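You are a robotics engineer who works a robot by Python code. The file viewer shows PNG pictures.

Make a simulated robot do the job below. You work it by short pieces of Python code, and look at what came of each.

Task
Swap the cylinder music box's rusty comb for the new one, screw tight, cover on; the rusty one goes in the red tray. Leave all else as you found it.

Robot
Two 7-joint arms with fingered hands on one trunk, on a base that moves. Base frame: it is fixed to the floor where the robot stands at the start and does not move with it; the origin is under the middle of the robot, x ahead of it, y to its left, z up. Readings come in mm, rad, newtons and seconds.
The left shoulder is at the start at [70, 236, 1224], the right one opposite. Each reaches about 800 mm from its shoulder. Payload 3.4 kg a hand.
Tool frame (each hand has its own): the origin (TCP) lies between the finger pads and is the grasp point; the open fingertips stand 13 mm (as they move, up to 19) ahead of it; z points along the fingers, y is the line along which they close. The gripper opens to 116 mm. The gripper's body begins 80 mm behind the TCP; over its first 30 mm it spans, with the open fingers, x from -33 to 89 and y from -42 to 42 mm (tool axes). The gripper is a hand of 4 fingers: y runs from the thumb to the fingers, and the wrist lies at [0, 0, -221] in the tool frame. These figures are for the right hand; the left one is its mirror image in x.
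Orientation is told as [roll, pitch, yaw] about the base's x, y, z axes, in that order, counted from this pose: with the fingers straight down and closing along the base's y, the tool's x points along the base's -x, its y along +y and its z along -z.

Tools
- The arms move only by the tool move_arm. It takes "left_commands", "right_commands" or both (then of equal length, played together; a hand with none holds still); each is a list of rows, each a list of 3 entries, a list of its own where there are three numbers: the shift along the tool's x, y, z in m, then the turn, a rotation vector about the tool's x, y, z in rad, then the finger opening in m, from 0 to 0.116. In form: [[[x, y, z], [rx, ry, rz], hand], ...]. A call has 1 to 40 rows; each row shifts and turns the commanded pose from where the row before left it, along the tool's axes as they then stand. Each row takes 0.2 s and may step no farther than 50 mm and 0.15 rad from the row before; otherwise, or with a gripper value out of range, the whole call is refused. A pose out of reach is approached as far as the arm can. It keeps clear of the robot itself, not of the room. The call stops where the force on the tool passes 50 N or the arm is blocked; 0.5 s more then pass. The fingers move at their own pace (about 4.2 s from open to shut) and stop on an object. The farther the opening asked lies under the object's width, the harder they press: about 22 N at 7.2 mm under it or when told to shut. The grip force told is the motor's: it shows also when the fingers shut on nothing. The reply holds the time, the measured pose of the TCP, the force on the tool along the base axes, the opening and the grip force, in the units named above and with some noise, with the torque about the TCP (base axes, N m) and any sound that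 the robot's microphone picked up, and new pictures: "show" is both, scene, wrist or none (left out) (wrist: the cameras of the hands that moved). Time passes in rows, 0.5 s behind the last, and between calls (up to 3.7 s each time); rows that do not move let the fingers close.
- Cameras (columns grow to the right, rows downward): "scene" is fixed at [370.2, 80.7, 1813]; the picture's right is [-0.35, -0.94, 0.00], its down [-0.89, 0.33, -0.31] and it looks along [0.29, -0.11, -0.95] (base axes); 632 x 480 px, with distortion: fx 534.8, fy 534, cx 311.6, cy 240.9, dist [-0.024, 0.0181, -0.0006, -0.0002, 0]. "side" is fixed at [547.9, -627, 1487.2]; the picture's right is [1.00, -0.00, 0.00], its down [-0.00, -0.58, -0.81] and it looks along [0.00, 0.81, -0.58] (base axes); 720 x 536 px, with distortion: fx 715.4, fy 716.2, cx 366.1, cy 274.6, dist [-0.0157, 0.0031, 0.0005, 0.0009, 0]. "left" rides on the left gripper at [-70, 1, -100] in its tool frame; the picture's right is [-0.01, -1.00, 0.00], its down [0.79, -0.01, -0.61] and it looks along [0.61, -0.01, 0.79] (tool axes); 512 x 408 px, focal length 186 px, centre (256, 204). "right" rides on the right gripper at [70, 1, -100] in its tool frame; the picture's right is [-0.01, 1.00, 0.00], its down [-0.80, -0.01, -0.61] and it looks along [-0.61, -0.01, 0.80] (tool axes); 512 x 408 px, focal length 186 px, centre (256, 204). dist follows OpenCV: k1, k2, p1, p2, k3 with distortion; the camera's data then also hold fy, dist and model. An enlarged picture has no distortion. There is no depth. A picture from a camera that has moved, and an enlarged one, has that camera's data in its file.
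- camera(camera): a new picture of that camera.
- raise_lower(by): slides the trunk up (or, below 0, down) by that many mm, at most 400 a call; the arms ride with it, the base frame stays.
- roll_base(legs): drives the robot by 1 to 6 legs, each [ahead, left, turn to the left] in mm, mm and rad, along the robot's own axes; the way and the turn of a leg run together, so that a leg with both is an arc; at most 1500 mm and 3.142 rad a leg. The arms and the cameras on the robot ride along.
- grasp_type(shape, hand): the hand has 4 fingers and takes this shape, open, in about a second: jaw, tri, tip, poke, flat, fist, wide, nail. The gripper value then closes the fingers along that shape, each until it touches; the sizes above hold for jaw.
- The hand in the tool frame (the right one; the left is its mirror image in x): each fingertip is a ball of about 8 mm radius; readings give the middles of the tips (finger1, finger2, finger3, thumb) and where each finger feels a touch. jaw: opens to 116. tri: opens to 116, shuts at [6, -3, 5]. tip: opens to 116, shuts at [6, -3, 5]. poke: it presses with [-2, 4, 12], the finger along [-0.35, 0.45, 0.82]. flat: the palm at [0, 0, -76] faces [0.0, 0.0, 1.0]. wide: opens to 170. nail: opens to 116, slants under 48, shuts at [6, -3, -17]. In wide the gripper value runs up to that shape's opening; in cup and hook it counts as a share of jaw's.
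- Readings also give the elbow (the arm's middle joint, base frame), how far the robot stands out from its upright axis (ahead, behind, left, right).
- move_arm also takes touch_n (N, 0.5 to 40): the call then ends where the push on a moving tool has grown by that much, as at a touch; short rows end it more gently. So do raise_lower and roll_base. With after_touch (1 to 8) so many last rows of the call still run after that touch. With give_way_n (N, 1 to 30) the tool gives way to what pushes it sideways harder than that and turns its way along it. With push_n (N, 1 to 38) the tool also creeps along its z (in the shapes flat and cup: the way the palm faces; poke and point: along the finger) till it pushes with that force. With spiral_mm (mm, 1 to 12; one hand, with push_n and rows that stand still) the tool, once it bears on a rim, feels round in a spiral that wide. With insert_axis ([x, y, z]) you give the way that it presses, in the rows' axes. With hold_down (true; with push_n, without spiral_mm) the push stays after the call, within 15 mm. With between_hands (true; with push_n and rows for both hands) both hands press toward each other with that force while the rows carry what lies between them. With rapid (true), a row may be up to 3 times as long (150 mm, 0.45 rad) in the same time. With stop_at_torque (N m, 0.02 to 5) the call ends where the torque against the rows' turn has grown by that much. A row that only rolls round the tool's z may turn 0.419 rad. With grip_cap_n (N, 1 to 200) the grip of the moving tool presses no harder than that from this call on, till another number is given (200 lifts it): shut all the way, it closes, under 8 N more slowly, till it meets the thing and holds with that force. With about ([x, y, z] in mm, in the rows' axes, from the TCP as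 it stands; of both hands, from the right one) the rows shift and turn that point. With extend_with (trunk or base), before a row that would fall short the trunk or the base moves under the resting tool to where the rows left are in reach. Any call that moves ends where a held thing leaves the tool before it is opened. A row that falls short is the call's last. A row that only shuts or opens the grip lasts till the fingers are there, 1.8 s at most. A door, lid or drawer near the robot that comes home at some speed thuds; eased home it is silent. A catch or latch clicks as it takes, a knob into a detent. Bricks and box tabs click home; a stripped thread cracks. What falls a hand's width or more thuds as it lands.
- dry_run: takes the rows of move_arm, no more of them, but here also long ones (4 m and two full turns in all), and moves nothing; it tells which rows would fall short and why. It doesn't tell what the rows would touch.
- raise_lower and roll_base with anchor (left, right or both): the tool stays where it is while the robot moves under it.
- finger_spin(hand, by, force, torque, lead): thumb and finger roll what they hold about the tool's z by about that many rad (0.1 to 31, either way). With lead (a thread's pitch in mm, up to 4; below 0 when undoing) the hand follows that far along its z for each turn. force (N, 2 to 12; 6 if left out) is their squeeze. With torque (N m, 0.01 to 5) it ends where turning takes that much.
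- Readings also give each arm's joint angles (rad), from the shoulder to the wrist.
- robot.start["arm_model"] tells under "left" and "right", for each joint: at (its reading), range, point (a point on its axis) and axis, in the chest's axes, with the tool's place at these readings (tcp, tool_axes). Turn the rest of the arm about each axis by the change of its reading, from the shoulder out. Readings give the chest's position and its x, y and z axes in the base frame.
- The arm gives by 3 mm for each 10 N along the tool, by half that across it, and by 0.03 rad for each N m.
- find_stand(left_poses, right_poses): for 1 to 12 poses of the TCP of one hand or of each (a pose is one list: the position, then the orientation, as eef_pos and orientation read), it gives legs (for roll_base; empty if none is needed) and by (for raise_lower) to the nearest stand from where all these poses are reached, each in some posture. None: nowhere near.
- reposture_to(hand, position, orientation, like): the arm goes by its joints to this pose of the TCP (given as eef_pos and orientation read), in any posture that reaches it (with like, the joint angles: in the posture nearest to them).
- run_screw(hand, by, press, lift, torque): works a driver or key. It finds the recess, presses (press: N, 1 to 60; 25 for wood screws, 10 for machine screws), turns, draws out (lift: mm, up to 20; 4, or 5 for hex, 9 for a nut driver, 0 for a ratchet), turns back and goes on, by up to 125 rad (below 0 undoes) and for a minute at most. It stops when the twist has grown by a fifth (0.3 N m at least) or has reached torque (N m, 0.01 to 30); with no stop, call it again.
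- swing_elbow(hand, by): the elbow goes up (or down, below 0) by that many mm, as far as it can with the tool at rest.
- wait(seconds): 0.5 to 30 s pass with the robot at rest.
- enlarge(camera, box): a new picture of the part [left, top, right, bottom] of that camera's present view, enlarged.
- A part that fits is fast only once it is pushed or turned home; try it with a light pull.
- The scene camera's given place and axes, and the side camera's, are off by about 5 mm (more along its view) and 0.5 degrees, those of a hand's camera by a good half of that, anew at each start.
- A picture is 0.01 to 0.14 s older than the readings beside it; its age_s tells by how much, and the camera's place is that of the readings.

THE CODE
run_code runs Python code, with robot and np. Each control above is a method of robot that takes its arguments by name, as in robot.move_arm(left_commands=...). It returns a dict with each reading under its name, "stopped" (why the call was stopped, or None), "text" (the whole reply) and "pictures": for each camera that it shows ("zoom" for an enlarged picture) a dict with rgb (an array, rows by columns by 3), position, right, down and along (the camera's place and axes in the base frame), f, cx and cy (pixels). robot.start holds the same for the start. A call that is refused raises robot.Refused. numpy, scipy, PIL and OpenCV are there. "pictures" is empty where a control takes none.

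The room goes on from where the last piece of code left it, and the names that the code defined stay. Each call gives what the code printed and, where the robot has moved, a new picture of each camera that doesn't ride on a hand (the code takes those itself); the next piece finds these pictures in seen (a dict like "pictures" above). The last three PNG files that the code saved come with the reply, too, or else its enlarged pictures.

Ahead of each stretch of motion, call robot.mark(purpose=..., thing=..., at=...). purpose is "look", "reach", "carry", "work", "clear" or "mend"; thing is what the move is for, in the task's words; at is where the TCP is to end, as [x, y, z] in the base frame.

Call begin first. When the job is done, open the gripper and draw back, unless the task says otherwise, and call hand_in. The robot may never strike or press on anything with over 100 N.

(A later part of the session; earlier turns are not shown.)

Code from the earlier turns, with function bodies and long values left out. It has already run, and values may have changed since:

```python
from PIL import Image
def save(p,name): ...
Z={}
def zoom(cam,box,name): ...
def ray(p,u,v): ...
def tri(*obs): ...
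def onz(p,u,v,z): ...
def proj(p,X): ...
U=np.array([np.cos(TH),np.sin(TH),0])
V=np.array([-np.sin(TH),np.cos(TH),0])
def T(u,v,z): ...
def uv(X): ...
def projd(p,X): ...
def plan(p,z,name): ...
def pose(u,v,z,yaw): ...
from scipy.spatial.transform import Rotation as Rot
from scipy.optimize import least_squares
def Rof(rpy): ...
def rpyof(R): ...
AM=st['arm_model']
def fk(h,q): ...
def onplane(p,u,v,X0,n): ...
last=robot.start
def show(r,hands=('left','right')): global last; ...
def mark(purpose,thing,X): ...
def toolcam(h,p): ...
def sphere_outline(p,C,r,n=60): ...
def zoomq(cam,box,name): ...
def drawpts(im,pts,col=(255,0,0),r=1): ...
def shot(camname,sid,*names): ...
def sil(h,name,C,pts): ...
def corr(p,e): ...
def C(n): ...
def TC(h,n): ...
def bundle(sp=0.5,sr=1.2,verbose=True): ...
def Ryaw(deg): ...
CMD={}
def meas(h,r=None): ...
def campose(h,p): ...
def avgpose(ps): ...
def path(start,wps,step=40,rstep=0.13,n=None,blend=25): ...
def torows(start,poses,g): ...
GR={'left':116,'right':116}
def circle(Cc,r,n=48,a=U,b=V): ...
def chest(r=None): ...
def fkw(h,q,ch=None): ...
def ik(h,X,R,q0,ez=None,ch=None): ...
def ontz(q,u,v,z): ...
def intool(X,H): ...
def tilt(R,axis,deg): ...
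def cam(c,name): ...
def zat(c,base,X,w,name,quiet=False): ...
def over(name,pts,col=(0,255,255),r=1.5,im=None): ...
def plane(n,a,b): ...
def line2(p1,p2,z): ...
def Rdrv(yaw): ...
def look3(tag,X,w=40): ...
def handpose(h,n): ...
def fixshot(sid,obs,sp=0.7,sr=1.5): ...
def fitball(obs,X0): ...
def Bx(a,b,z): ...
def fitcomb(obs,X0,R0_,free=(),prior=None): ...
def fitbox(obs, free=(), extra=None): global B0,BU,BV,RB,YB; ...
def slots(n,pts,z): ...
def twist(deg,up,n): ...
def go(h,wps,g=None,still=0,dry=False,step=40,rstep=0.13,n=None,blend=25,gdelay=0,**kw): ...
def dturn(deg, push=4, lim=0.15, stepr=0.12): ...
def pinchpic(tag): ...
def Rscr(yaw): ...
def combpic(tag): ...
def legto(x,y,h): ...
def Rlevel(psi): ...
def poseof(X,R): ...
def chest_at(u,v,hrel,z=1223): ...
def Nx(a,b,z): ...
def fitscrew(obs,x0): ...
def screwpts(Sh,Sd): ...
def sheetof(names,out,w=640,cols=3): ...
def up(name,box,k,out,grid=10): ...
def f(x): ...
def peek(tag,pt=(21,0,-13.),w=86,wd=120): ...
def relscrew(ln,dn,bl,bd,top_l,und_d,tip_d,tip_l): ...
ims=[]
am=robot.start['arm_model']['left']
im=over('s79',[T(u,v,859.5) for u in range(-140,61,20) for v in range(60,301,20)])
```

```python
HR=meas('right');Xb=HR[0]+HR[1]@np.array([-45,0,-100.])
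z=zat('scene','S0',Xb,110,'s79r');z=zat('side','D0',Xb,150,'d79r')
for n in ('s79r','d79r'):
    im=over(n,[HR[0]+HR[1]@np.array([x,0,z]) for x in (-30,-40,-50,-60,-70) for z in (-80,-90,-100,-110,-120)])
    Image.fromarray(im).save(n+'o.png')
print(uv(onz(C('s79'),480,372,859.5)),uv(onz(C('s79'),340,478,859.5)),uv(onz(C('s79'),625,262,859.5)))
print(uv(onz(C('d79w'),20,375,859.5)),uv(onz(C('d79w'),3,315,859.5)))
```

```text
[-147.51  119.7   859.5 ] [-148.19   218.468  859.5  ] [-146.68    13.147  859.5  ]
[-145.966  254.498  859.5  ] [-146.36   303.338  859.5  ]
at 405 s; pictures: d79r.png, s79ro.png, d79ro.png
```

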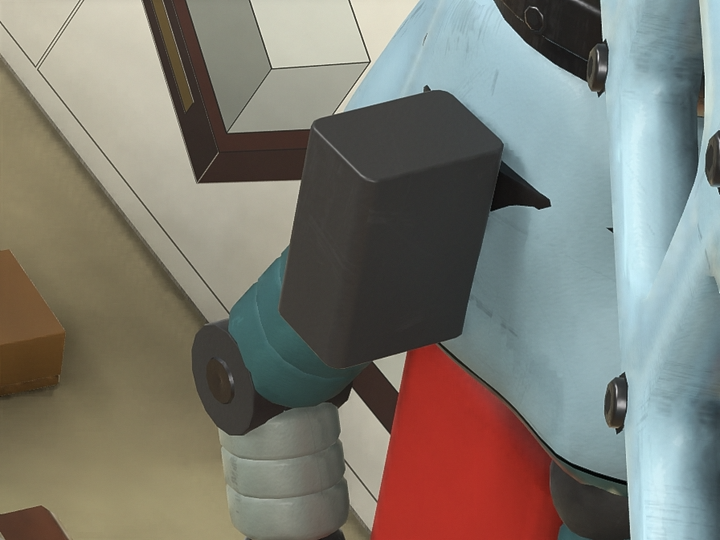

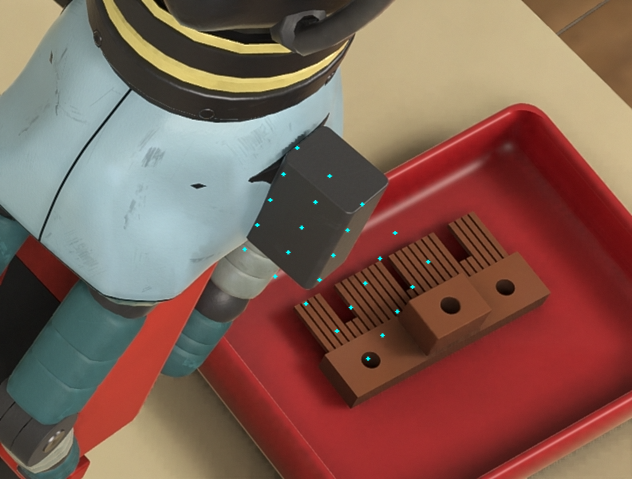

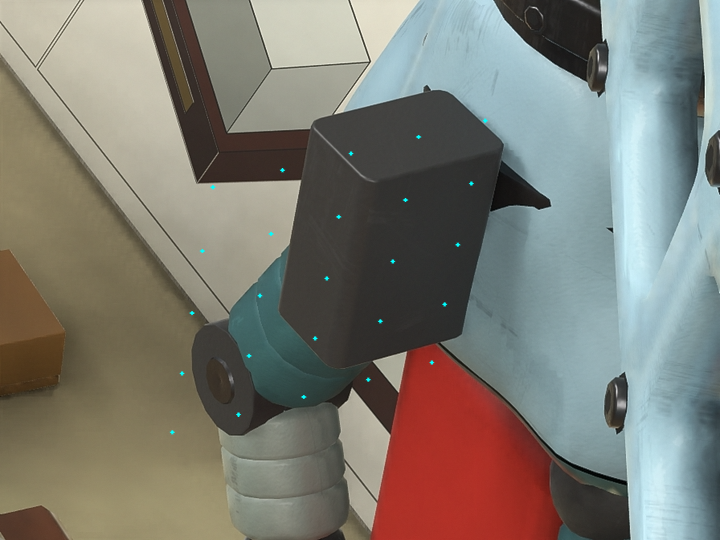

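```python
def Rpick(psi,th):
    h=np.array([np.cos(np.radians(psi)),np.sin(np.radians(psi)),0]);dn=np.array([0,0,-1.]);t=np.radians(th)
    z=h*np.sin(t)+dn*np.cos(t);x=dn*np.sin(t)-h*np.cos(t);return np.stack([x,np.cross(z,x),z],1)
q0=np.array(last['left_joint angles']);c0,Rc0=chest()
print(uv(c0+Rc0@np.array([67,236.6,0])))
def track(h,poses,q,ch=None,verbose=False):
    lo,hi=np.array(AM[h]['range']).T;worst=0;mm=9
    for X,R in poses:
        qn,e=ik(h,X,R,q,ch=ch);d=np.abs(qn-q).max();q=qn;worst=max(worst,e);mm=min(mm,np.minimum(q-lo,hi-q).min())
        if verbose:print(np.round(q,2),round(e,1),round(d,2))
    return q,worst,mm
for psi_uv,Hc_ in ((0,T(-60,160,866)),(-15,T(-62,175,866)),(-30,T(-68,190,866)),(-45,T(-80,200,866))):
    R=Rpick(16.1+psi_uv,78);X=Hc_-R@np.array([19,0,5.])
    for dz in (0,100,180):
        ch=(c0+[0,0,dz],Rc0)
        ps=path(meas('left'),[(T(-40,180,930),Ryaw(16.1+psi_uv)),(X+[0,0,30],R),(X,R)])
        q,w,mm=track('left',ps,q0,ch)
        print(psi_uv,dz,np.round(q,2),round(w,1),round(mm,2),'elbow',uv(fkw('left',q,ch)[2][3]).round())
```

```text
[-383.019  258.315 1222.856]
0 0 [ 1.59 -0.25 -2.56  2.22 -2.85  2.    1.13] 64.9 0.01 elbow [-109.  245. 1203.]
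0 100 [ 1.34 -0.25 -2.56  1.92 -2.85  1.88  1.02] 114.5 0.01 elbow [-121.  244. 1241.]
0 180 [ 1.15 -0.24 -2.56  1.63 -2.85  1.73  0.94] 151.0 0.01 elbow [-140.  241. 1275.]
-15 0 [-0.77  0.31 -0.33  2.2  -1.99  0.07 -2.76] 19.0 0.01 elbow [-560.  288. 1015.]
-15 100 [-0.45  0.54 -0.67  1.78 -2.23 -0.35 -2.29] 20.8 0.01 elbow [-498.  357. 1093.]
-15 180 [-0.23  0.46 -0.87  1.36 -2.38 -0.58 -2.04] 30.1 0.01 elbow [-449.  347. 1151.]
-30 0 [-0.54  0.85 -0.47  2.17 -2.85 -0.09 -1.49] 0.0 0.01 elbow [-507.  429. 1047.]
-30 100 [-0.33  0.74 -0.71  1.76 -2.85 -0.34 -1.54] 0.0 0.01 elbow [-475.  410. 1113.]
-30 180 [-0.15  0.59 -0.89  1.33 -2.85 -0.57 -1.53] 0.0 0.01 elbow [-434.  384. 1164.]
-45 0 [-0.09  1.2  -0.88  2.09 -2.83 -0.33 -1.28] 0.0 0.01 elbow [-441.  499. 1102.]
-45 100 [ 0.07  0.97 -1.14  1.67 -2.85 -0.52 -1.35] 0.0 0.01 elbow [-414.  469. 1149.]
-45 180 [ 0.17  0.74 -1.28  1.24 -2.85 -0.73 -1.37] 0.0 0.01 elbow [-383.  428. 1187.]
at 405 s; pictures: none, as the robot has not moved
```

```python
lo,hi=np.array(AM['left']['range']).T
rng=np.random.default_rng(0)
def ikbest(X,R,ch,N=14):
    out=[]
    for k in range(N):
        qs=lo+(hi-lo)*rng.uniform(0.1,0.9,7)
        def f(q):
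            p,Rq,pts=fkw('left',q,ch);s=(2*q-lo-hi)/(hi-lo)
            return np.r_[p-X,300*Rot.from_matrix(Rq@R.T).as_rotvec(),2*s**3,0.5*(q[:3]-q0[:3])]
        s=least_squares(f,qs,bounds=(lo+.01,hi-.01),max_nfev=60)
        if np.linalg.norm(s.fun[:6])<1 and not any(np.abs(s.x-o).max()<0.15 for o in out):out.append(s.x)
    return out
for psi_uv,Hc_ in ((0,T(-60,160,866)),(-25,T(-62,185,866)),(-45,T(-80,195,866)),(-70,T(-80,180,866))):
    R=Rpick(16.1+psi_uv,77);X=Hc_-R@np.array([19,0,5.])
    for dz in (0,100):
        ch=(c0+[0,0,dz],Rc0)
        for q in ikbest(X,R,ch):
            if q[2]<0.3:print(psi_uv,dz,np.round(q,2),round(np.minimum(q-lo,hi-q).min(),2),'elbow',uv(fkw('left',q,ch)[2][3]).round())
```

```text
0 0 [-0.    0.75 -1.31  2.17  1.94  1.07  0.03] 0.35 elbow [-419.  420. 1004.]
0 0 [-0.9  -0.08 -0.39  2.17 -2.44 -0.02 -2.63] 0.25 elbow [-565.  177. 1033.]
0 0 [-0.58  0.44 -0.72  2.17 -1.42 -0.57  2.99] 0.01 elbow [-526.  323.  997.]
0 0 [ 0.54  0.75 -1.85  2.17 -1.02 -1.4  -2.94] 0.06 elbow [-323.  446. 1031.]
0 0 [-0.93 -0.14 -0.37  2.17  1.94 -0.05 -0.77] 0.23 elbow [-563.  160. 1040.]
0 100 [-0.41  0.42 -0.83  1.75  1.38  0.64  0.36] 0.74 elbow [-489.  325. 1078.]
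0 100 [-0.27  0.52 -1.01  1.75  1.53  0.79  0.33] 0.76 elbow [-462.  355. 1078.]
0 100 [-0.02  0.61 -1.32  1.75  1.72  1.    0.35] 0.76 elbow [-415.  388. 1083.]
0 100 [-0.48  0.35 -0.73  1.75 -1.87 -0.56 -2.75] 0.25 elbow [-502.  306. 1080.]
0 100 [-0.77 -0.25 -0.19  1.75  2.45 -0.33 -1.29] 0.15 elbow [-522.  144. 1115.]
-25 0 [-0.6   0.69 -0.41  2.2  -2.17  0.01 -2.28] 0.31 elbow [-525.  390. 1028.]
-25 0 [-0.6   0.69 -0.42  2.2   0.77 -0.01  1.06] 0.31 elbow [-525.  391. 1028.]
-25 0 [-0.17  1.05 -0.94  2.2   1.71  0.4   0.38] 0.31 elbow [-451.  473. 1066.]
-25 0 [ 0.29  1.13 -1.44  2.2   1.78  0.61  0.45] 0.31 elbow [-402.  497. 1088.]
-25 0 [ 0.48  1.14 -1.64  2.2  -1.34 -0.68 -2.66] 0.31 elbow [-384.  503. 1097.]
-25 100 [ 0.19  0.91 -1.42  1.78  1.4   0.63  0.79] 0.73 elbow [-396.  460. 1136.]
-25 100 [-0.61  0.21 -0.2   1.78  2.   -0.46 -0.51] 0.54 elbow [-523.  274. 1087.]
-25 100 [ 0.15  0.9  -1.37  1.78 -1.77 -0.61 -2.34] 0.66 elbow [-402.  458. 1134.]
-25 100 [ 0.05  0.88 -1.24  1.78  1.29  0.55  0.83] 0.73 elbow [-416.  451. 1129.]
-45 0 [-0.57  0.74 -0.22  2.11  2.01 -0.51 -0.1 ] 0.41 elbow [-515.  408. 1034.]
-45 0 [ 0.44  1.27 -1.47  2.1   0.84  0.38  1.42] 0.41 elbow [-402.  515. 1126.]
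-45 0 [ 0.21  1.25 -1.22  2.1   0.68  0.34  1.55] 0.41 elbow [-417.  510. 1117.]
-45 0 [-0.61  0.54 -0.1   2.11  1.8  -0.69  0.  ] 0.41 elbow [-527.  363. 1014.]
-45 0 [ 0.64  1.27 -1.69  2.11 -2.18 -0.42 -1.81] 0.41 elbow [-389.  518. 1134.]
-45 100 [-0.48  0.41 -0.19  1.7   1.97 -0.78 -0.38] 0.68 elbow [-498.  336. 1086.]
-45 100 [ 0.35  1.01 -1.5   1.7   0.66  0.55  1.52] 0.82 elbow [-381.  483. 1165.]
-45 100 [ 0.61  1.   -1.82  1.7  -2.23 -0.64 -1.78] 0.64 elbow [-350.  490. 1178.]
-45 100 [-0.39  0.65 -0.43  1.7  -0.8   0.59  2.57] 0.43 elbow [-483.  392. 1105.]
-70 0 [-0.22  0.72 -0.32  1.88  1.99 -1.02 -0.06] 0.64 elbow [-447.  421. 1011.]
-70 0 [ 0.87  1.15 -1.75  1.87 -0.02  0.63  2.32] 0.64 elbow [-347.  515. 1131.]
-70 0 [ 0.26  1.1  -1.02  1.87 -0.53  0.7   2.7 ] 0.3 elbow [-394.  496. 1086.]
-70 100 [-0.18  0.41 -0.24  1.47  1.82 -1.24 -0.31] 0.77 elbow [-427.  352. 1068.]
-70 100 [ 0.24  0.85 -1.08  1.47 -0.51  0.83  2.48] 0.53 elbow [-374.  457. 1133.]
-70 100 [-0.07  0.64 -0.56  1.47  2.14 -1.03 -0.41] 0.72 elbow [-413.  407. 1094.]
-70 100 [ 0.65  0.9  -1.67  1.47  0.02  0.78  2.15] 0.85 elbow [-325.  479. 1169.]
at 405 s; pictures: none, as the robot has not moved
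```

```python
a=up('l79z',(180,80,320,330),4,None,10);b=up('d79',(310,200,410,400),5,None,10)
Image.fromarray(np.hstack([a,b])).save('o1.png')
relscrew('l79z','d79',(246,221),(354,248),(253.5,121.5),(353.5,295),(376.5,385),(250.5,304))
```

```text
balls [ 18.078   0.619 -18.698] [0.3, 0.3]
[-0.687 -0.134  1.624 -0.158  1.335 -0.133 -0.901 -0.154  0.   ]
head top rel. balls (tool axes) [-2.011 -0.444 12.786] dir [ 1.     0.017 -0.008] len 31.97800633193962 uv [ 18.933 214.028 865.685]
at 405 s; pictures: o1.png
```

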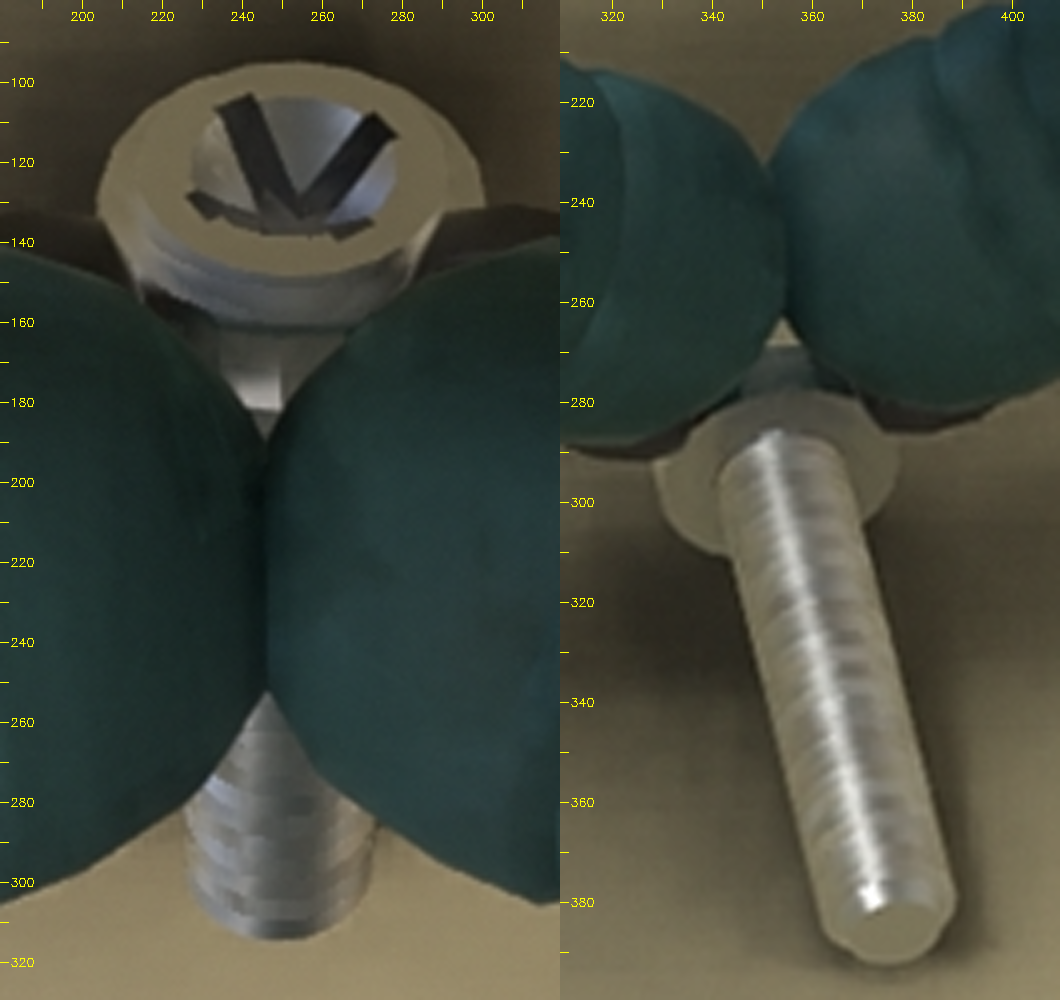

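```python
H=avgpose([meas('left'),handpose('left','l79z'),handpose('left','l79')]);CMD['left']=H
BF=np.array([18.8,0,-18.5])
B0_=H[0]+H[1]@BF
B1=B0_+H[1]@np.array([11,0.3,-0.7]);B2=B0_+H[1]@np.array([15,0.4,4.2])
Rk4=H[1]@Rot.from_rotvec([0,-np.radians(3),0]).as_matrix()
print(uv(B0_),uv(B1),uv(B2))
mark('mend','screw',B2-Rk4@BF)
r=go('left',[(B1-Rk4@BF,Rk4),(B2-Rk4@BF,Rk4)],g=0,n=6,blend=3,still=1)
peek('80')
```

```text
[ 18.598 210.173 878.042] [ 17.102 199.266 877.421] [ 16.617 195.914 872.078]
t 406.6 stopped None
left uvz [ 19.434 218.063 856.7  ] {'eef_pos': [579.8, 117.3, 856.7], 'orientation': [-0.001, -0.172, 1.742], 'ft_force': [-0.1, 1.4, -0.2], 'torque': [-0.01, 0.02, 0.01], 'gripper_width': 0.1, 'grasp_force': 3.1, 'joint angles': [1.311, 0.459, -1.719, 1.689, -1.95, 1.475, 0.923], 'elbow': [345.1, 257.2, 1153.8]}
{'right_touch': [[17.9, 22.0, 3.9], [-18.5, 18.6, 4.4], [-15.0, -22.0, 3.7], [19.3, -20.1, 3.1]], "left joints allow a turn about the tool's z of": [3.84, -2.618]}
rows 7 err uvz [ 0.508  0.578 -0.376] rot [ 0.389 -4.254 -1.03 ] tips [[-18.6, 6.6, -18.0], [18.4, 6.8, -18.6], [18.3, -6.8, -18.0], [-19.2, -5.6, -18.4]]
at 407 s; pictures: scene, side, l80.png, l80z.png, d80.png
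```

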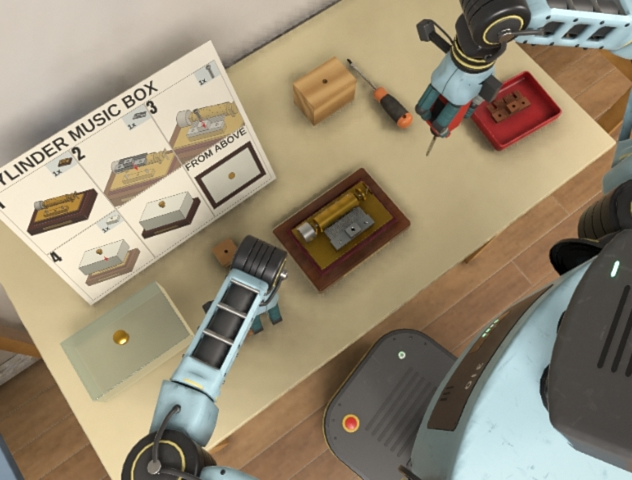

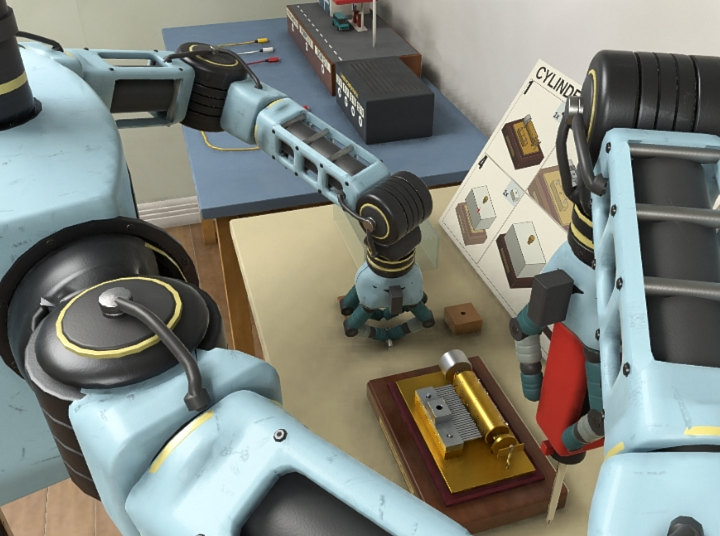

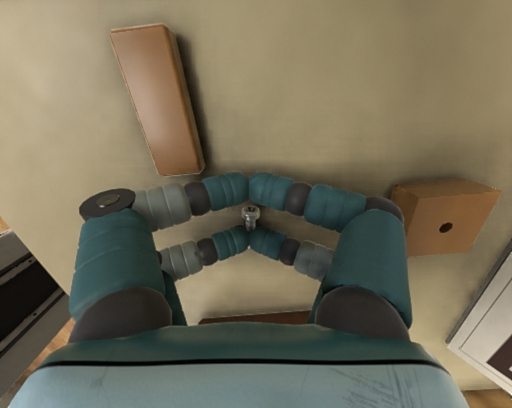

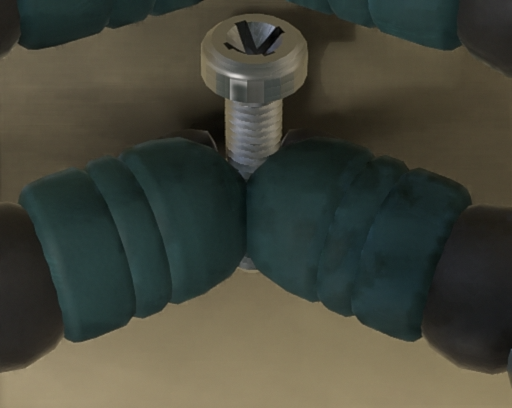

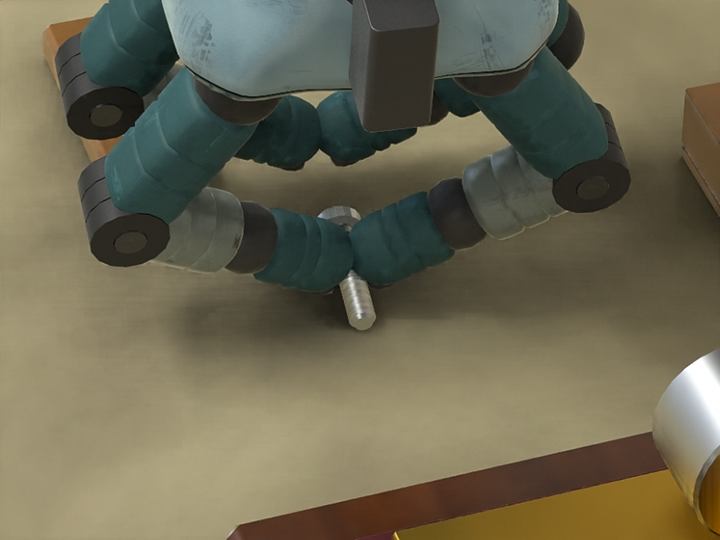

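```python
H=avgpose([meas('left'),handpose('left','l80z'),handpose('left','l80')]);CMD['left']=H
Bm=H[0]+H[1]@BF
hx=H[1][:,0].copy();hx[2]=0;hx/=np.linalg.norm(hx)
A=Bm+45.5*hx
n=14;i=np.arange(n);w=np.minimum(np.minimum(i+1,n-i)/3.,1);s=np.cumsum(w)/w.sum()
ps=[]
for t in s:
    Rz=Rot.from_rotvec([0,0,np.radians(56)*t]).as_matrix();R=Rz@H[1];B=A-Rz@hx*(45.5+3*t);ps.append((B-R@BF,R))
print(uv(A),uv(B))
rows=torows(H,ps,0)
t=robot.dry_run(left_commands=rows)['text'];print(t)
if 'every row is in reach' in t:
    mark('mend','screw',ps[-1][0])
    r=robot.move_arm(left_commands=rows,touch_n=5);show(r,['left']);CMD['left']=ps[-1] if not r['stopped'] else meas('left')
    print(uv(meas('left')[0])-uv(ps[-1][0]))
    peek('81')
```

```text
[ 10.663 151.705 871.617] [-26.307 183.097 871.617]
every row is in reach
left fingertips at the last pose, as now bent (base frame): [[509.0, 79.0, 878.0], [543.0, 64.0, 873.0], [549.0, 77.0, 872.0], [514.0, 91.0, 878.0]]
t 410.4 stopped None
left uvz [-43.549 196.379 856.5  ] {'eef_pos': [525.3, 79.0, 856.5], 'orientation': [-0.001, -0.173, 2.717], 'ft_force': [-0.3, -0.7, 0.4], 'torque': [0.04, 0.0, 0.03], 'gripper_width': 0.1, 'grasp_force': 2.9, 'joint angles': [1.185, 0.499, -1.606, 1.803, -1.894, 1.599, 1.934], 'elbow': [326.8, 256.4, 1128.2]}
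{'right_touch': [[17.2, 22.2, 3.9], [-18.4, 19.4, 4.5], [-14.6, -21.7, 4.0], [19.1, -19.8, 4.0]], "left joints allow a turn about the tool's z of": [4.887, -1.047]}
[-0.7   -0.731 -0.094]
at 410 s; pictures: scene, side, l81.png, l81z.png, d81.png
```

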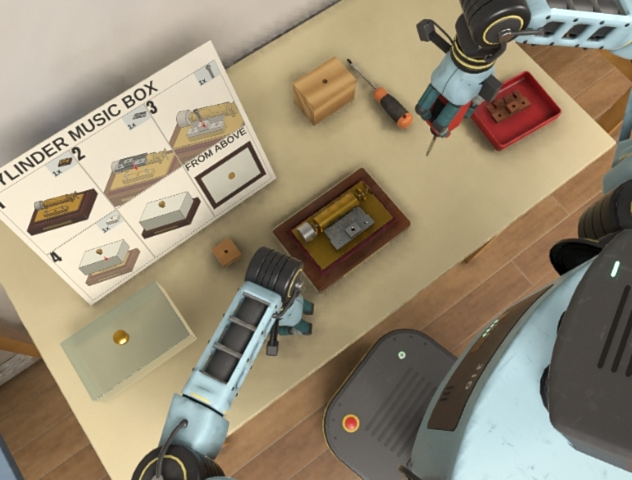

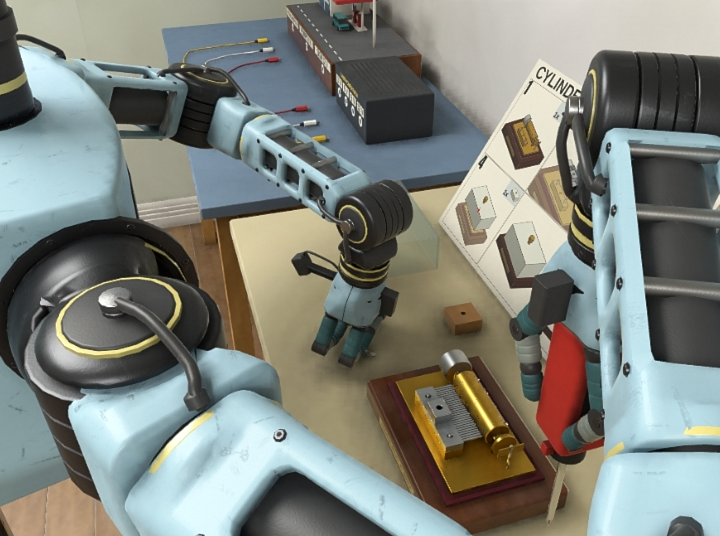

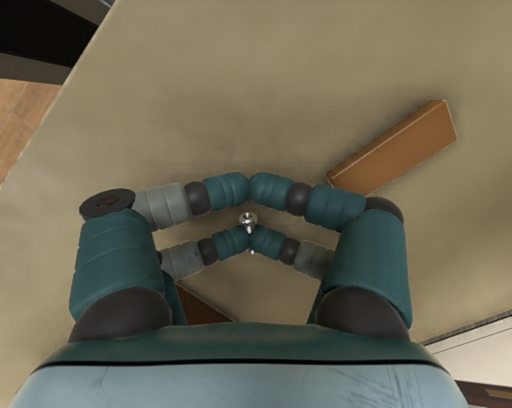

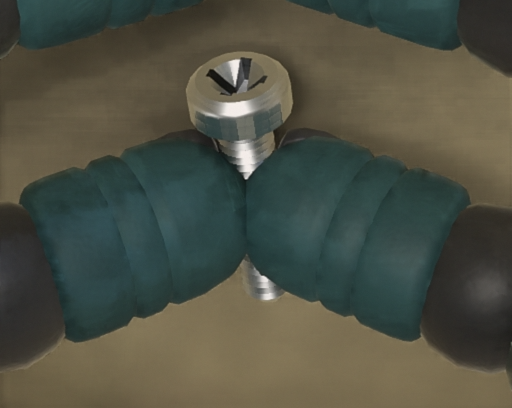

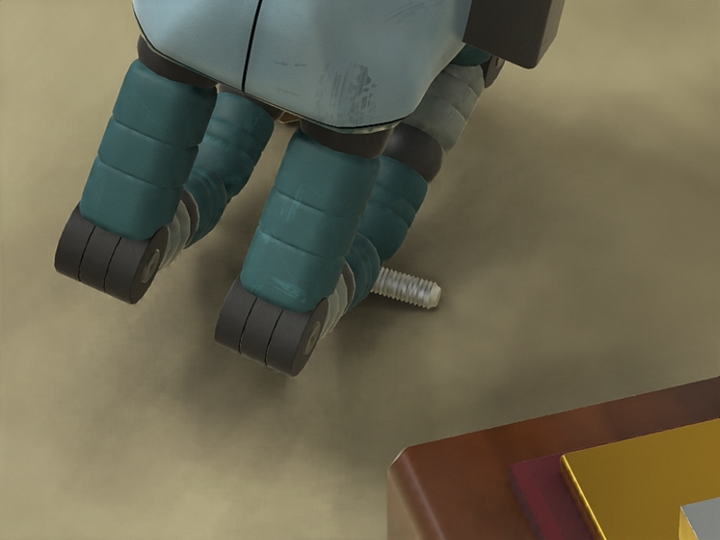

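```python
H=CMD['left']
dv=U*np.cos(np.radians(141))+V*np.sin(np.radians(141))
X1=H[0]+56*dv
mark('mend','screw',X1)
r=go('left',[(X1,H[1])],g=0,n=12,touch_n=5)
peek('82')
```

```text
t 413.2 stopped None
left uvz [-85.071 232.823 857.3  ] {'eef_pos': [475.3, 102.5, 857.3], 'orientation': [-0.001, -0.173, 2.717], 'ft_force': [-0.2, -0.5, -0.1], 'torque': [-0.02, -0.03, 0.01], 'gripper_width': 0.1, 'grasp_force': 2.4, 'joint angles': [1.166, 0.691, -1.627, 2.007, -1.929, 1.585, 1.955], 'elbow': [283.4, 286.7, 1132.9]}
{'left_touch': [None, [17.4, 1.6, -15.5], [16.7, -1.6, -15.5], None], 'right_touch': [[18.1, 22.5, 4.5], [-18.0, 19.2, 4.3], [-14.8, -22.4, 3.8], [17.3, -20.0, 4.7]], "left joints allow a turn about the tool's z of": [4.887, -1.047]}
rows 12 err uvz [1.298 0.471 0.706] rot [ 2.753  0.545 -2.019] tips [[-18.6, 6.6, -18.0], [18.4, 6.8, -18.6], [19.3, -7.0, -19.3], [-19.2, -5.6, -18.4]]
at 413 s; pictures: scene, side, l82.png, l82z.png, d82.png
```

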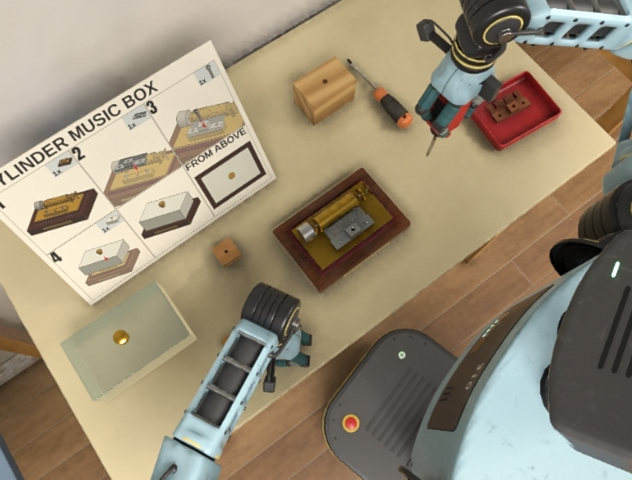

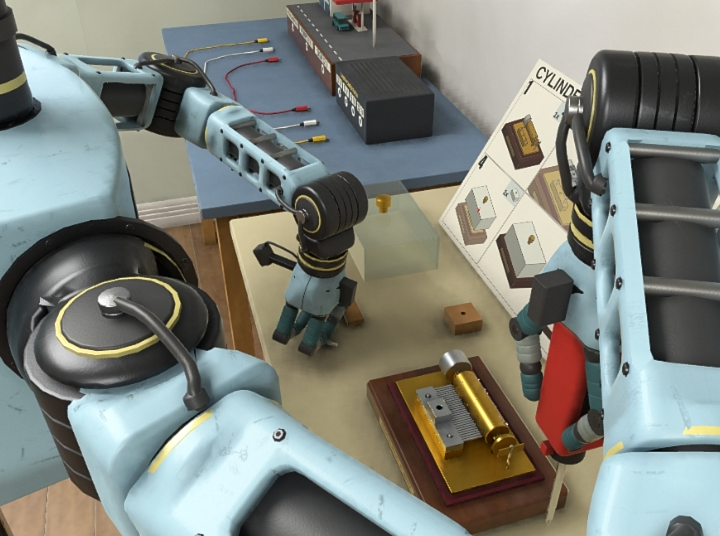

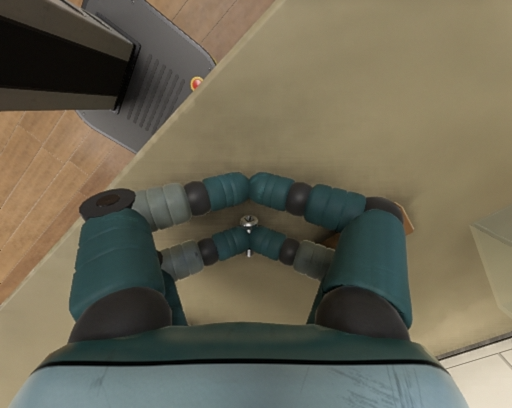

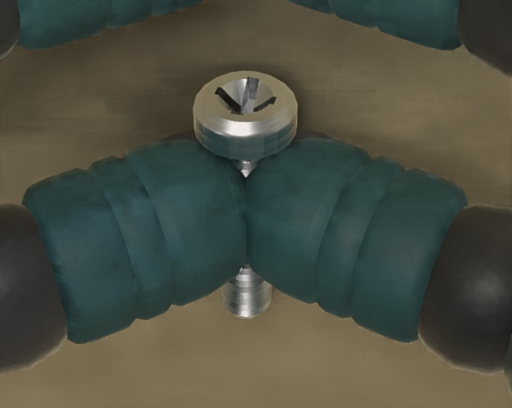

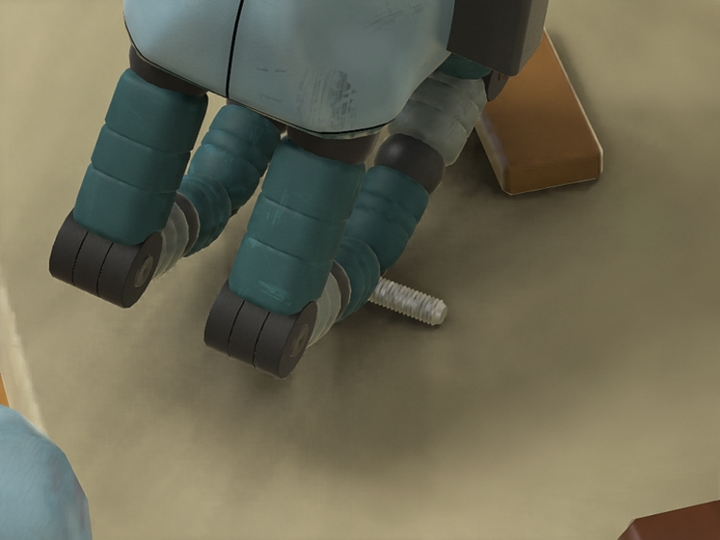

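```python
def headpos(n,u,v,w):
    q=TC('left',n);o,d=ray(q,u,v);dep=11.05*q['f']/w-np.array([2.8,0,0])@q['along'];return o+d*dep/(d@q['along'])
for n,u,v,w,td in (('l80z',254,39,107.5,None),('l81z',239,79,106.5,(437,295.5)),('l82z',245,97,104.5,(443,314))):
    X=headpos(n,u,v,w);H=handpose('left',n);print(n,X,uv(H[0]+H[1]@X))
    if td:
        Xt=onz(C('d'+n[1:3]),*td,862.4);print('  tip',uv(Xt),intool(Xt,H))
a=up('l81z',(170,40,320,330),4,None,10);b=up('l82z',(170,40,320,330),4,None,10)
Image.fromarray(np.hstack([a,b])).save('o1.png')
a=up('d81',(330,230,470,350),6,None,10);b=up('d82',(330,230,470,350),6,None,10)
Image.fromarray(np.hstack([a,b])).save('o2.png')
```

```text
l80z [ 1.712 -0.36  -9.096] [ 17.381 215.426 865.213]
l81z [  5.654   1.15  -10.749] [-36.794 192.643 867.979]
  tip [-10.83  172.168 862.4  ] [ 39.166  -0.033 -10.93 ]
l82z [  8.574   0.568 -10.246] [-77.58  224.902 864.167]
  tip [-52.577 202.586 862.4  ] [ 41.883   1.364 -14.268]
at 413 s; pictures: o1.png, o2.png
```

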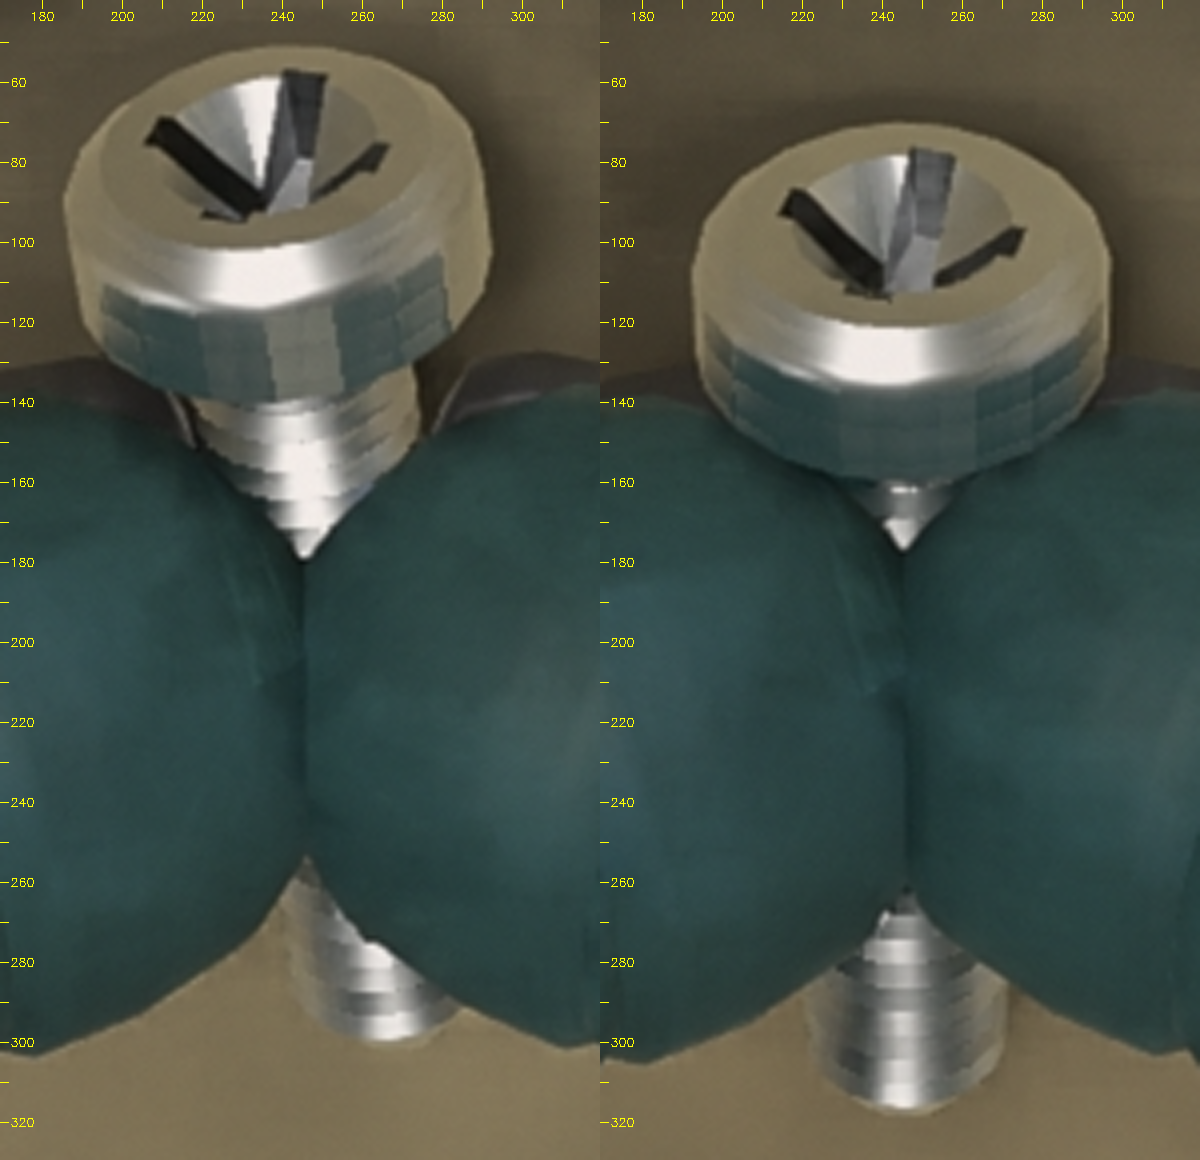

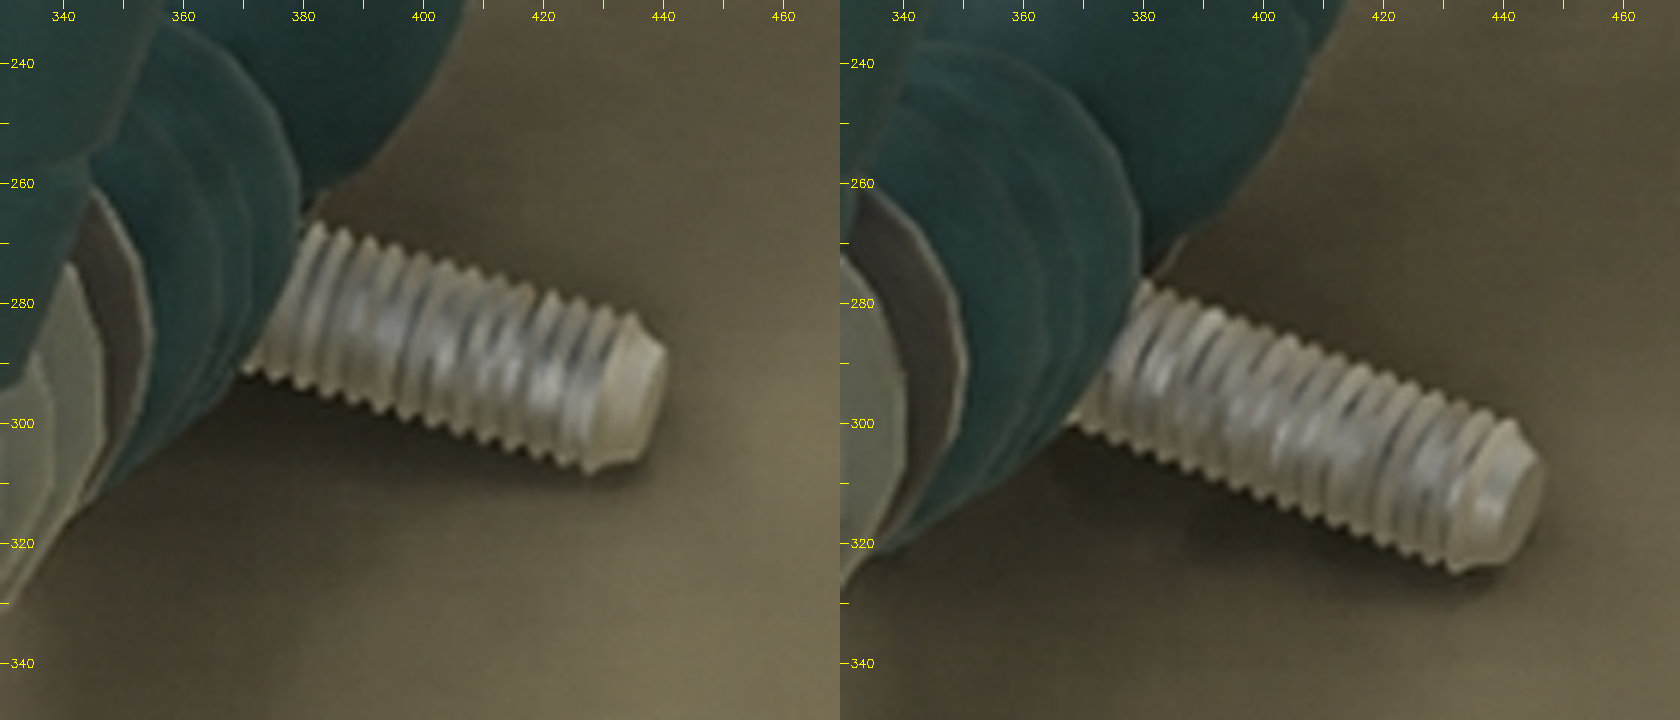

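```python
H=avgpose([handpose('left','l82z'),handpose('left','l82')]);print(uv(H[0]));CMD['left']=H
X1=H[0]-3*dv+np.array([0,0,3.]);X2=H[0]-4*dv+np.array([0,0,16.]);X3=H[0]-4*dv+np.array([0,0,60.])
mark('mend','screw',X3)
ps=[(H[0]+(X1-H[0])*0.5,H[1]),(X1,H[1]),((X1+X2)/2,H[1]),(X2,H[1])]+[(X2+(X3-X2)*t,H[1]) for t in (0.3,0.65,0.88,1)]
r=robot.move_arm(left_commands=torows(H,ps,0));show(r,['left']);CMD['left']=ps[-1]
z=zat('side','D0',T(-65,213,885),120,'d83')
r=robot.grasp_type(shape='jaw',hand='left');show(r,['left']);GR['left']=116
cam('left','l83')
```

```text
[-84.998 231.939 855.548]
t 415.2 stopped None
left uvz [-82.865 230.729 917.4  ] {'eef_pos': [478.0, 101.1, 917.4], 'orientation': [-0.003, -0.173, 2.717], 'ft_force': [-0.2, 0.2, -0.9], 'torque': [-0.01, 0.0, -0.02], 'gripper_width': 0.1, 'grasp_force': 3.7, 'joint angles': [1.272, 0.707, -1.555, 2.084, -1.791, 1.686, 1.988], 'elbow': [287.9, 291.5, 1158.8]}
{'right_touch': [[17.8, 21.7, 4.0], [-18.0, 20.3, 4.5], [-14.6, -22.3, 3.3], [18.9, -20.0, 4.2]], "left joints allow a turn about the tool's z of": [4.887, -1.047]}
t 416.1 stopped None
left uvz [-82.769 230.701 917.4  ] {'eef_pos': [478.1, 101.1, 917.4], 'orientation': [-0.001, -0.173, 2.717], 'ft_force': [0.2, 0.1, -0.3], 'torque': [-0.01, 0.0, 0.0], 'gripper_width': 112.1, 'grasp_force': 0.1, 'joint angles': [1.272, 0.705, -1.555, 2.084, -1.789, 1.686, 1.986], 'elbow': [287.9, 291.5, 1158.8]}
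{'right_touch': [[18.5, 21.9, 3.6], [-18.0, 20.5, 4.5], [-15.3, -22.6, 4.7], [17.8, -19.8, 3.6]]}
at 416 s; pictures: scene, side, d83.png, l83.png
```

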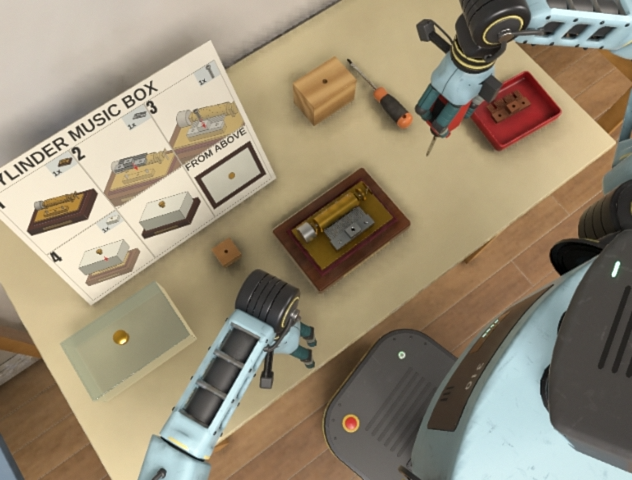

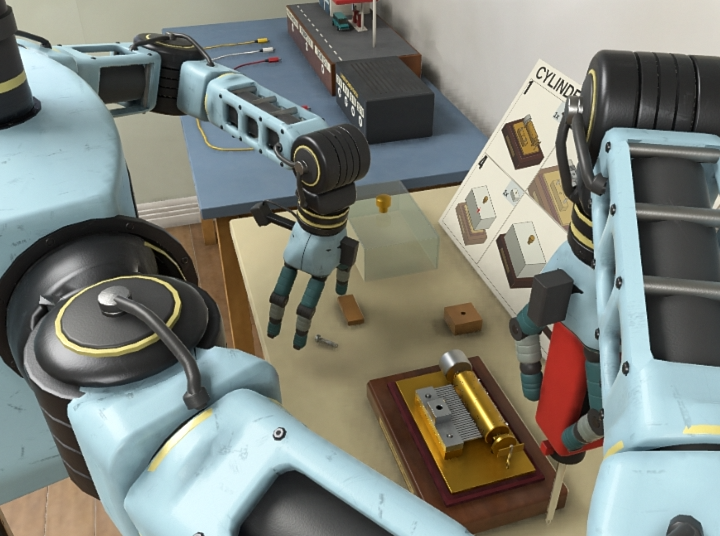

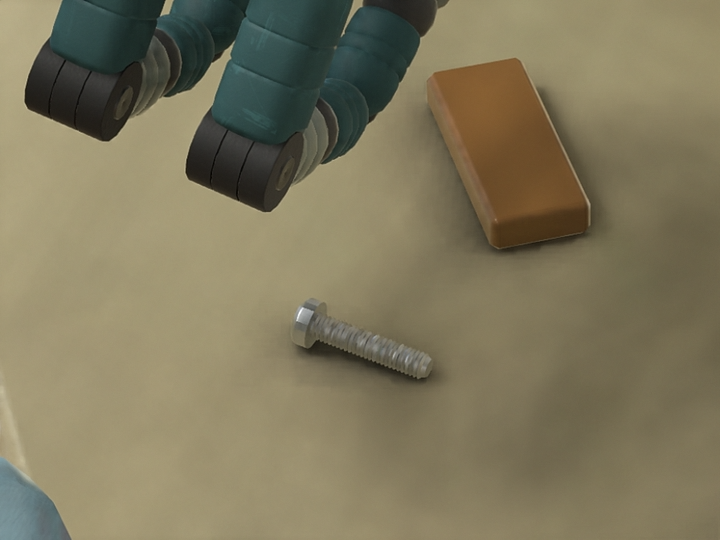

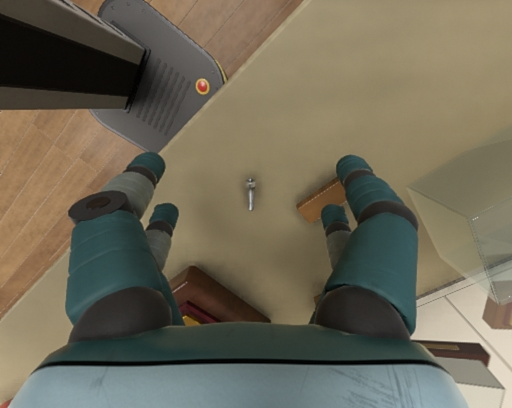

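```python
z=zat('left','l83',T(-65,213,864),70,'l83z');z=zat('side','D0',T(-65,213,885),120,'d83b',True)
Su=onz(C('d83'),316,324.5,865.0);St=onz(C('d83'),427.5,366.5,862.4);print(uv(Su),uv(St),np.linalg.norm(Su-St))
d=St-Su;psi=np.degrees(np.arctan2(d[1],d[0]));print('psi',psi,psi-16.1)
BJ=np.array([19,0,5.])
RP=Rpick(psi,78);Hc=Su-1.6*d/np.linalg.norm(d)
XP=Hc+np.array([0,0,0.9])-RP@BJ
print('TCP',uv(XP),'block corner',uv(XP+RP@np.array([51,7.5,-88])),uv(XP+RP@np.array([51,-7.5,-88])),'body',uv(XP+RP@np.array([33,-42,-80])))
CMD['left']=meas('left')
hh=d.copy();hh[2]=0;hh/=np.linalg.norm(hh)
Xh=XP-8*hh+np.array([0,0,22.])
wps=[(CMD['left'][0]+[0,0,8],Ryaw(70)),(Xh+[0,0,22],tilt(Ryaw(psi+15),np.cross(hh,[0,0,1.]),20)),(Xh,RP)]
print(wps[1][1][:,2],hh)
ps=path(CMD['left'],wps,40,0.14);print(len(ps))
q,w,mm=track('left',ps,np.array(last['left_joint angles']),verbose=True)
go('left',wps,g=20,dry=True,rstep=0.14)
```

```text
[-74.05  221.078 865.   ] [-53.171 203.347 862.4  ] 27.514500425440062
psi -24.238789929567446 -40.33878992956745
TCP [-75.981 222.718 885.676] block corner [-144.819  291.016  854.086] [-154.528  279.583  854.086] body [-168.043  245.798  870.03 ]
[ 0.312 -0.14  -0.94 ] [ 0.912 -0.411  0.   ]
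30
[ 1.27  0.7  -1.56  2.07 -1.79  1.68  1.93] 0.0 0.05
[ 1.28  0.71 -1.56  2.09 -1.8   1.67  1.85] 0.0 0.09
[ 1.29  0.72 -1.57  2.1  -1.81  1.66  1.71] 0.0 0.13
[ 1.3   0.73 -1.58  2.12 -1.82  1.64  1.58] 0.0 0.13
[ 1.31  0.74 -1.59  2.14 -1.82  1.63  1.44] 0.0 0.14
[ 1.31  0.76 -1.59  2.15 -1.83  1.61  1.31] 0.0 0.14
[ 1.32  0.77 -1.6   2.17 -1.83  1.59  1.17] 0.0 0.14
[ 1.33  0.79 -1.6   2.18 -1.83  1.57  1.02] 0.0 0.14
[ 1.33  0.8  -1.61  2.19 -1.83  1.55  0.88] 0.0 0.14
[ 1.34  0.82 -1.61  2.2  -1.83  1.52  0.73] 0.0 0.15
[ 1.35  0.83 -1.61  2.21 -1.82  1.5   0.59] 0.0 0.15
[ 1.35  0.85 -1.62  2.22 -1.83  1.48  0.45] 0.0 0.14
[ 1.36  0.87 -1.63  2.25 -1.86  1.46  0.33] 0.0 0.12
[ 1.36  0.89 -1.65  2.29 -1.9   1.43  0.21] 0.0 0.12
[ 1.37  0.92 -1.66  2.31 -1.93  1.4   0.08] 0.0 0.13
[ 1.37  0.95 -1.67  2.34 -1.96  1.36 -0.05] 0.0 0.13
[ 1.38  0.98 -1.69  2.37 -1.99  1.32 -0.19] 0.0 0.14
[ 1.38  1.01 -1.7   2.39 -2.    1.27 -0.33] 0.0 0.14
[ 1.38  1.04 -1.71  2.4  -2.02  1.22 -0.48] 0.0 0.15
[ 1.39  1.08 -1.72  2.41 -2.02  1.17 -0.63] 0.0 0.16
[ 1.39  1.11 -1.73  2.42 -2.02  1.12 -0.79] 0.0 0.16
[ 1.37  1.18 -1.75  2.45 -2.06  1.02 -0.92] 0.0 0.13
[ 1.31  1.28 -1.79  2.49 -2.21  0.85 -0.95] 0.0 0.17
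[ 1.17  1.38 -1.75  2.5  -2.38  0.67 -0.98] 0.5 0.18
[ 1.09  1.44 -1.78  2.49 -2.59  0.46 -0.92] 0.0 0.21
[ 0.49  1.47 -1.29  2.45 -2.85  0.27 -0.83] 0.0 0.59
[-0.36  1.37 -0.5   2.37 -2.85  0.1  -1.02] 0.0 0.85
[-0.47  1.29 -0.44  2.28 -2.85 -0.1  -1.15] 0.0 0.2
[-0.45  1.24 -0.48  2.21 -2.85 -0.23 -1.21] 0.0 0.13
[-0.43  1.22 -0.51  2.17 -2.85 -0.3  -1.24] 0.0 0.07
30 every row is in reach
left fingertips at the last pose, as now bent (base frame): [[514.0, 151.0, 924.0], [506.0, 154.0, 887.0], [455.0, 39.0, 887.0], [462.0, 37.0, 924.0]]
at 416 s; pictures: scene, side, l83z.png
```

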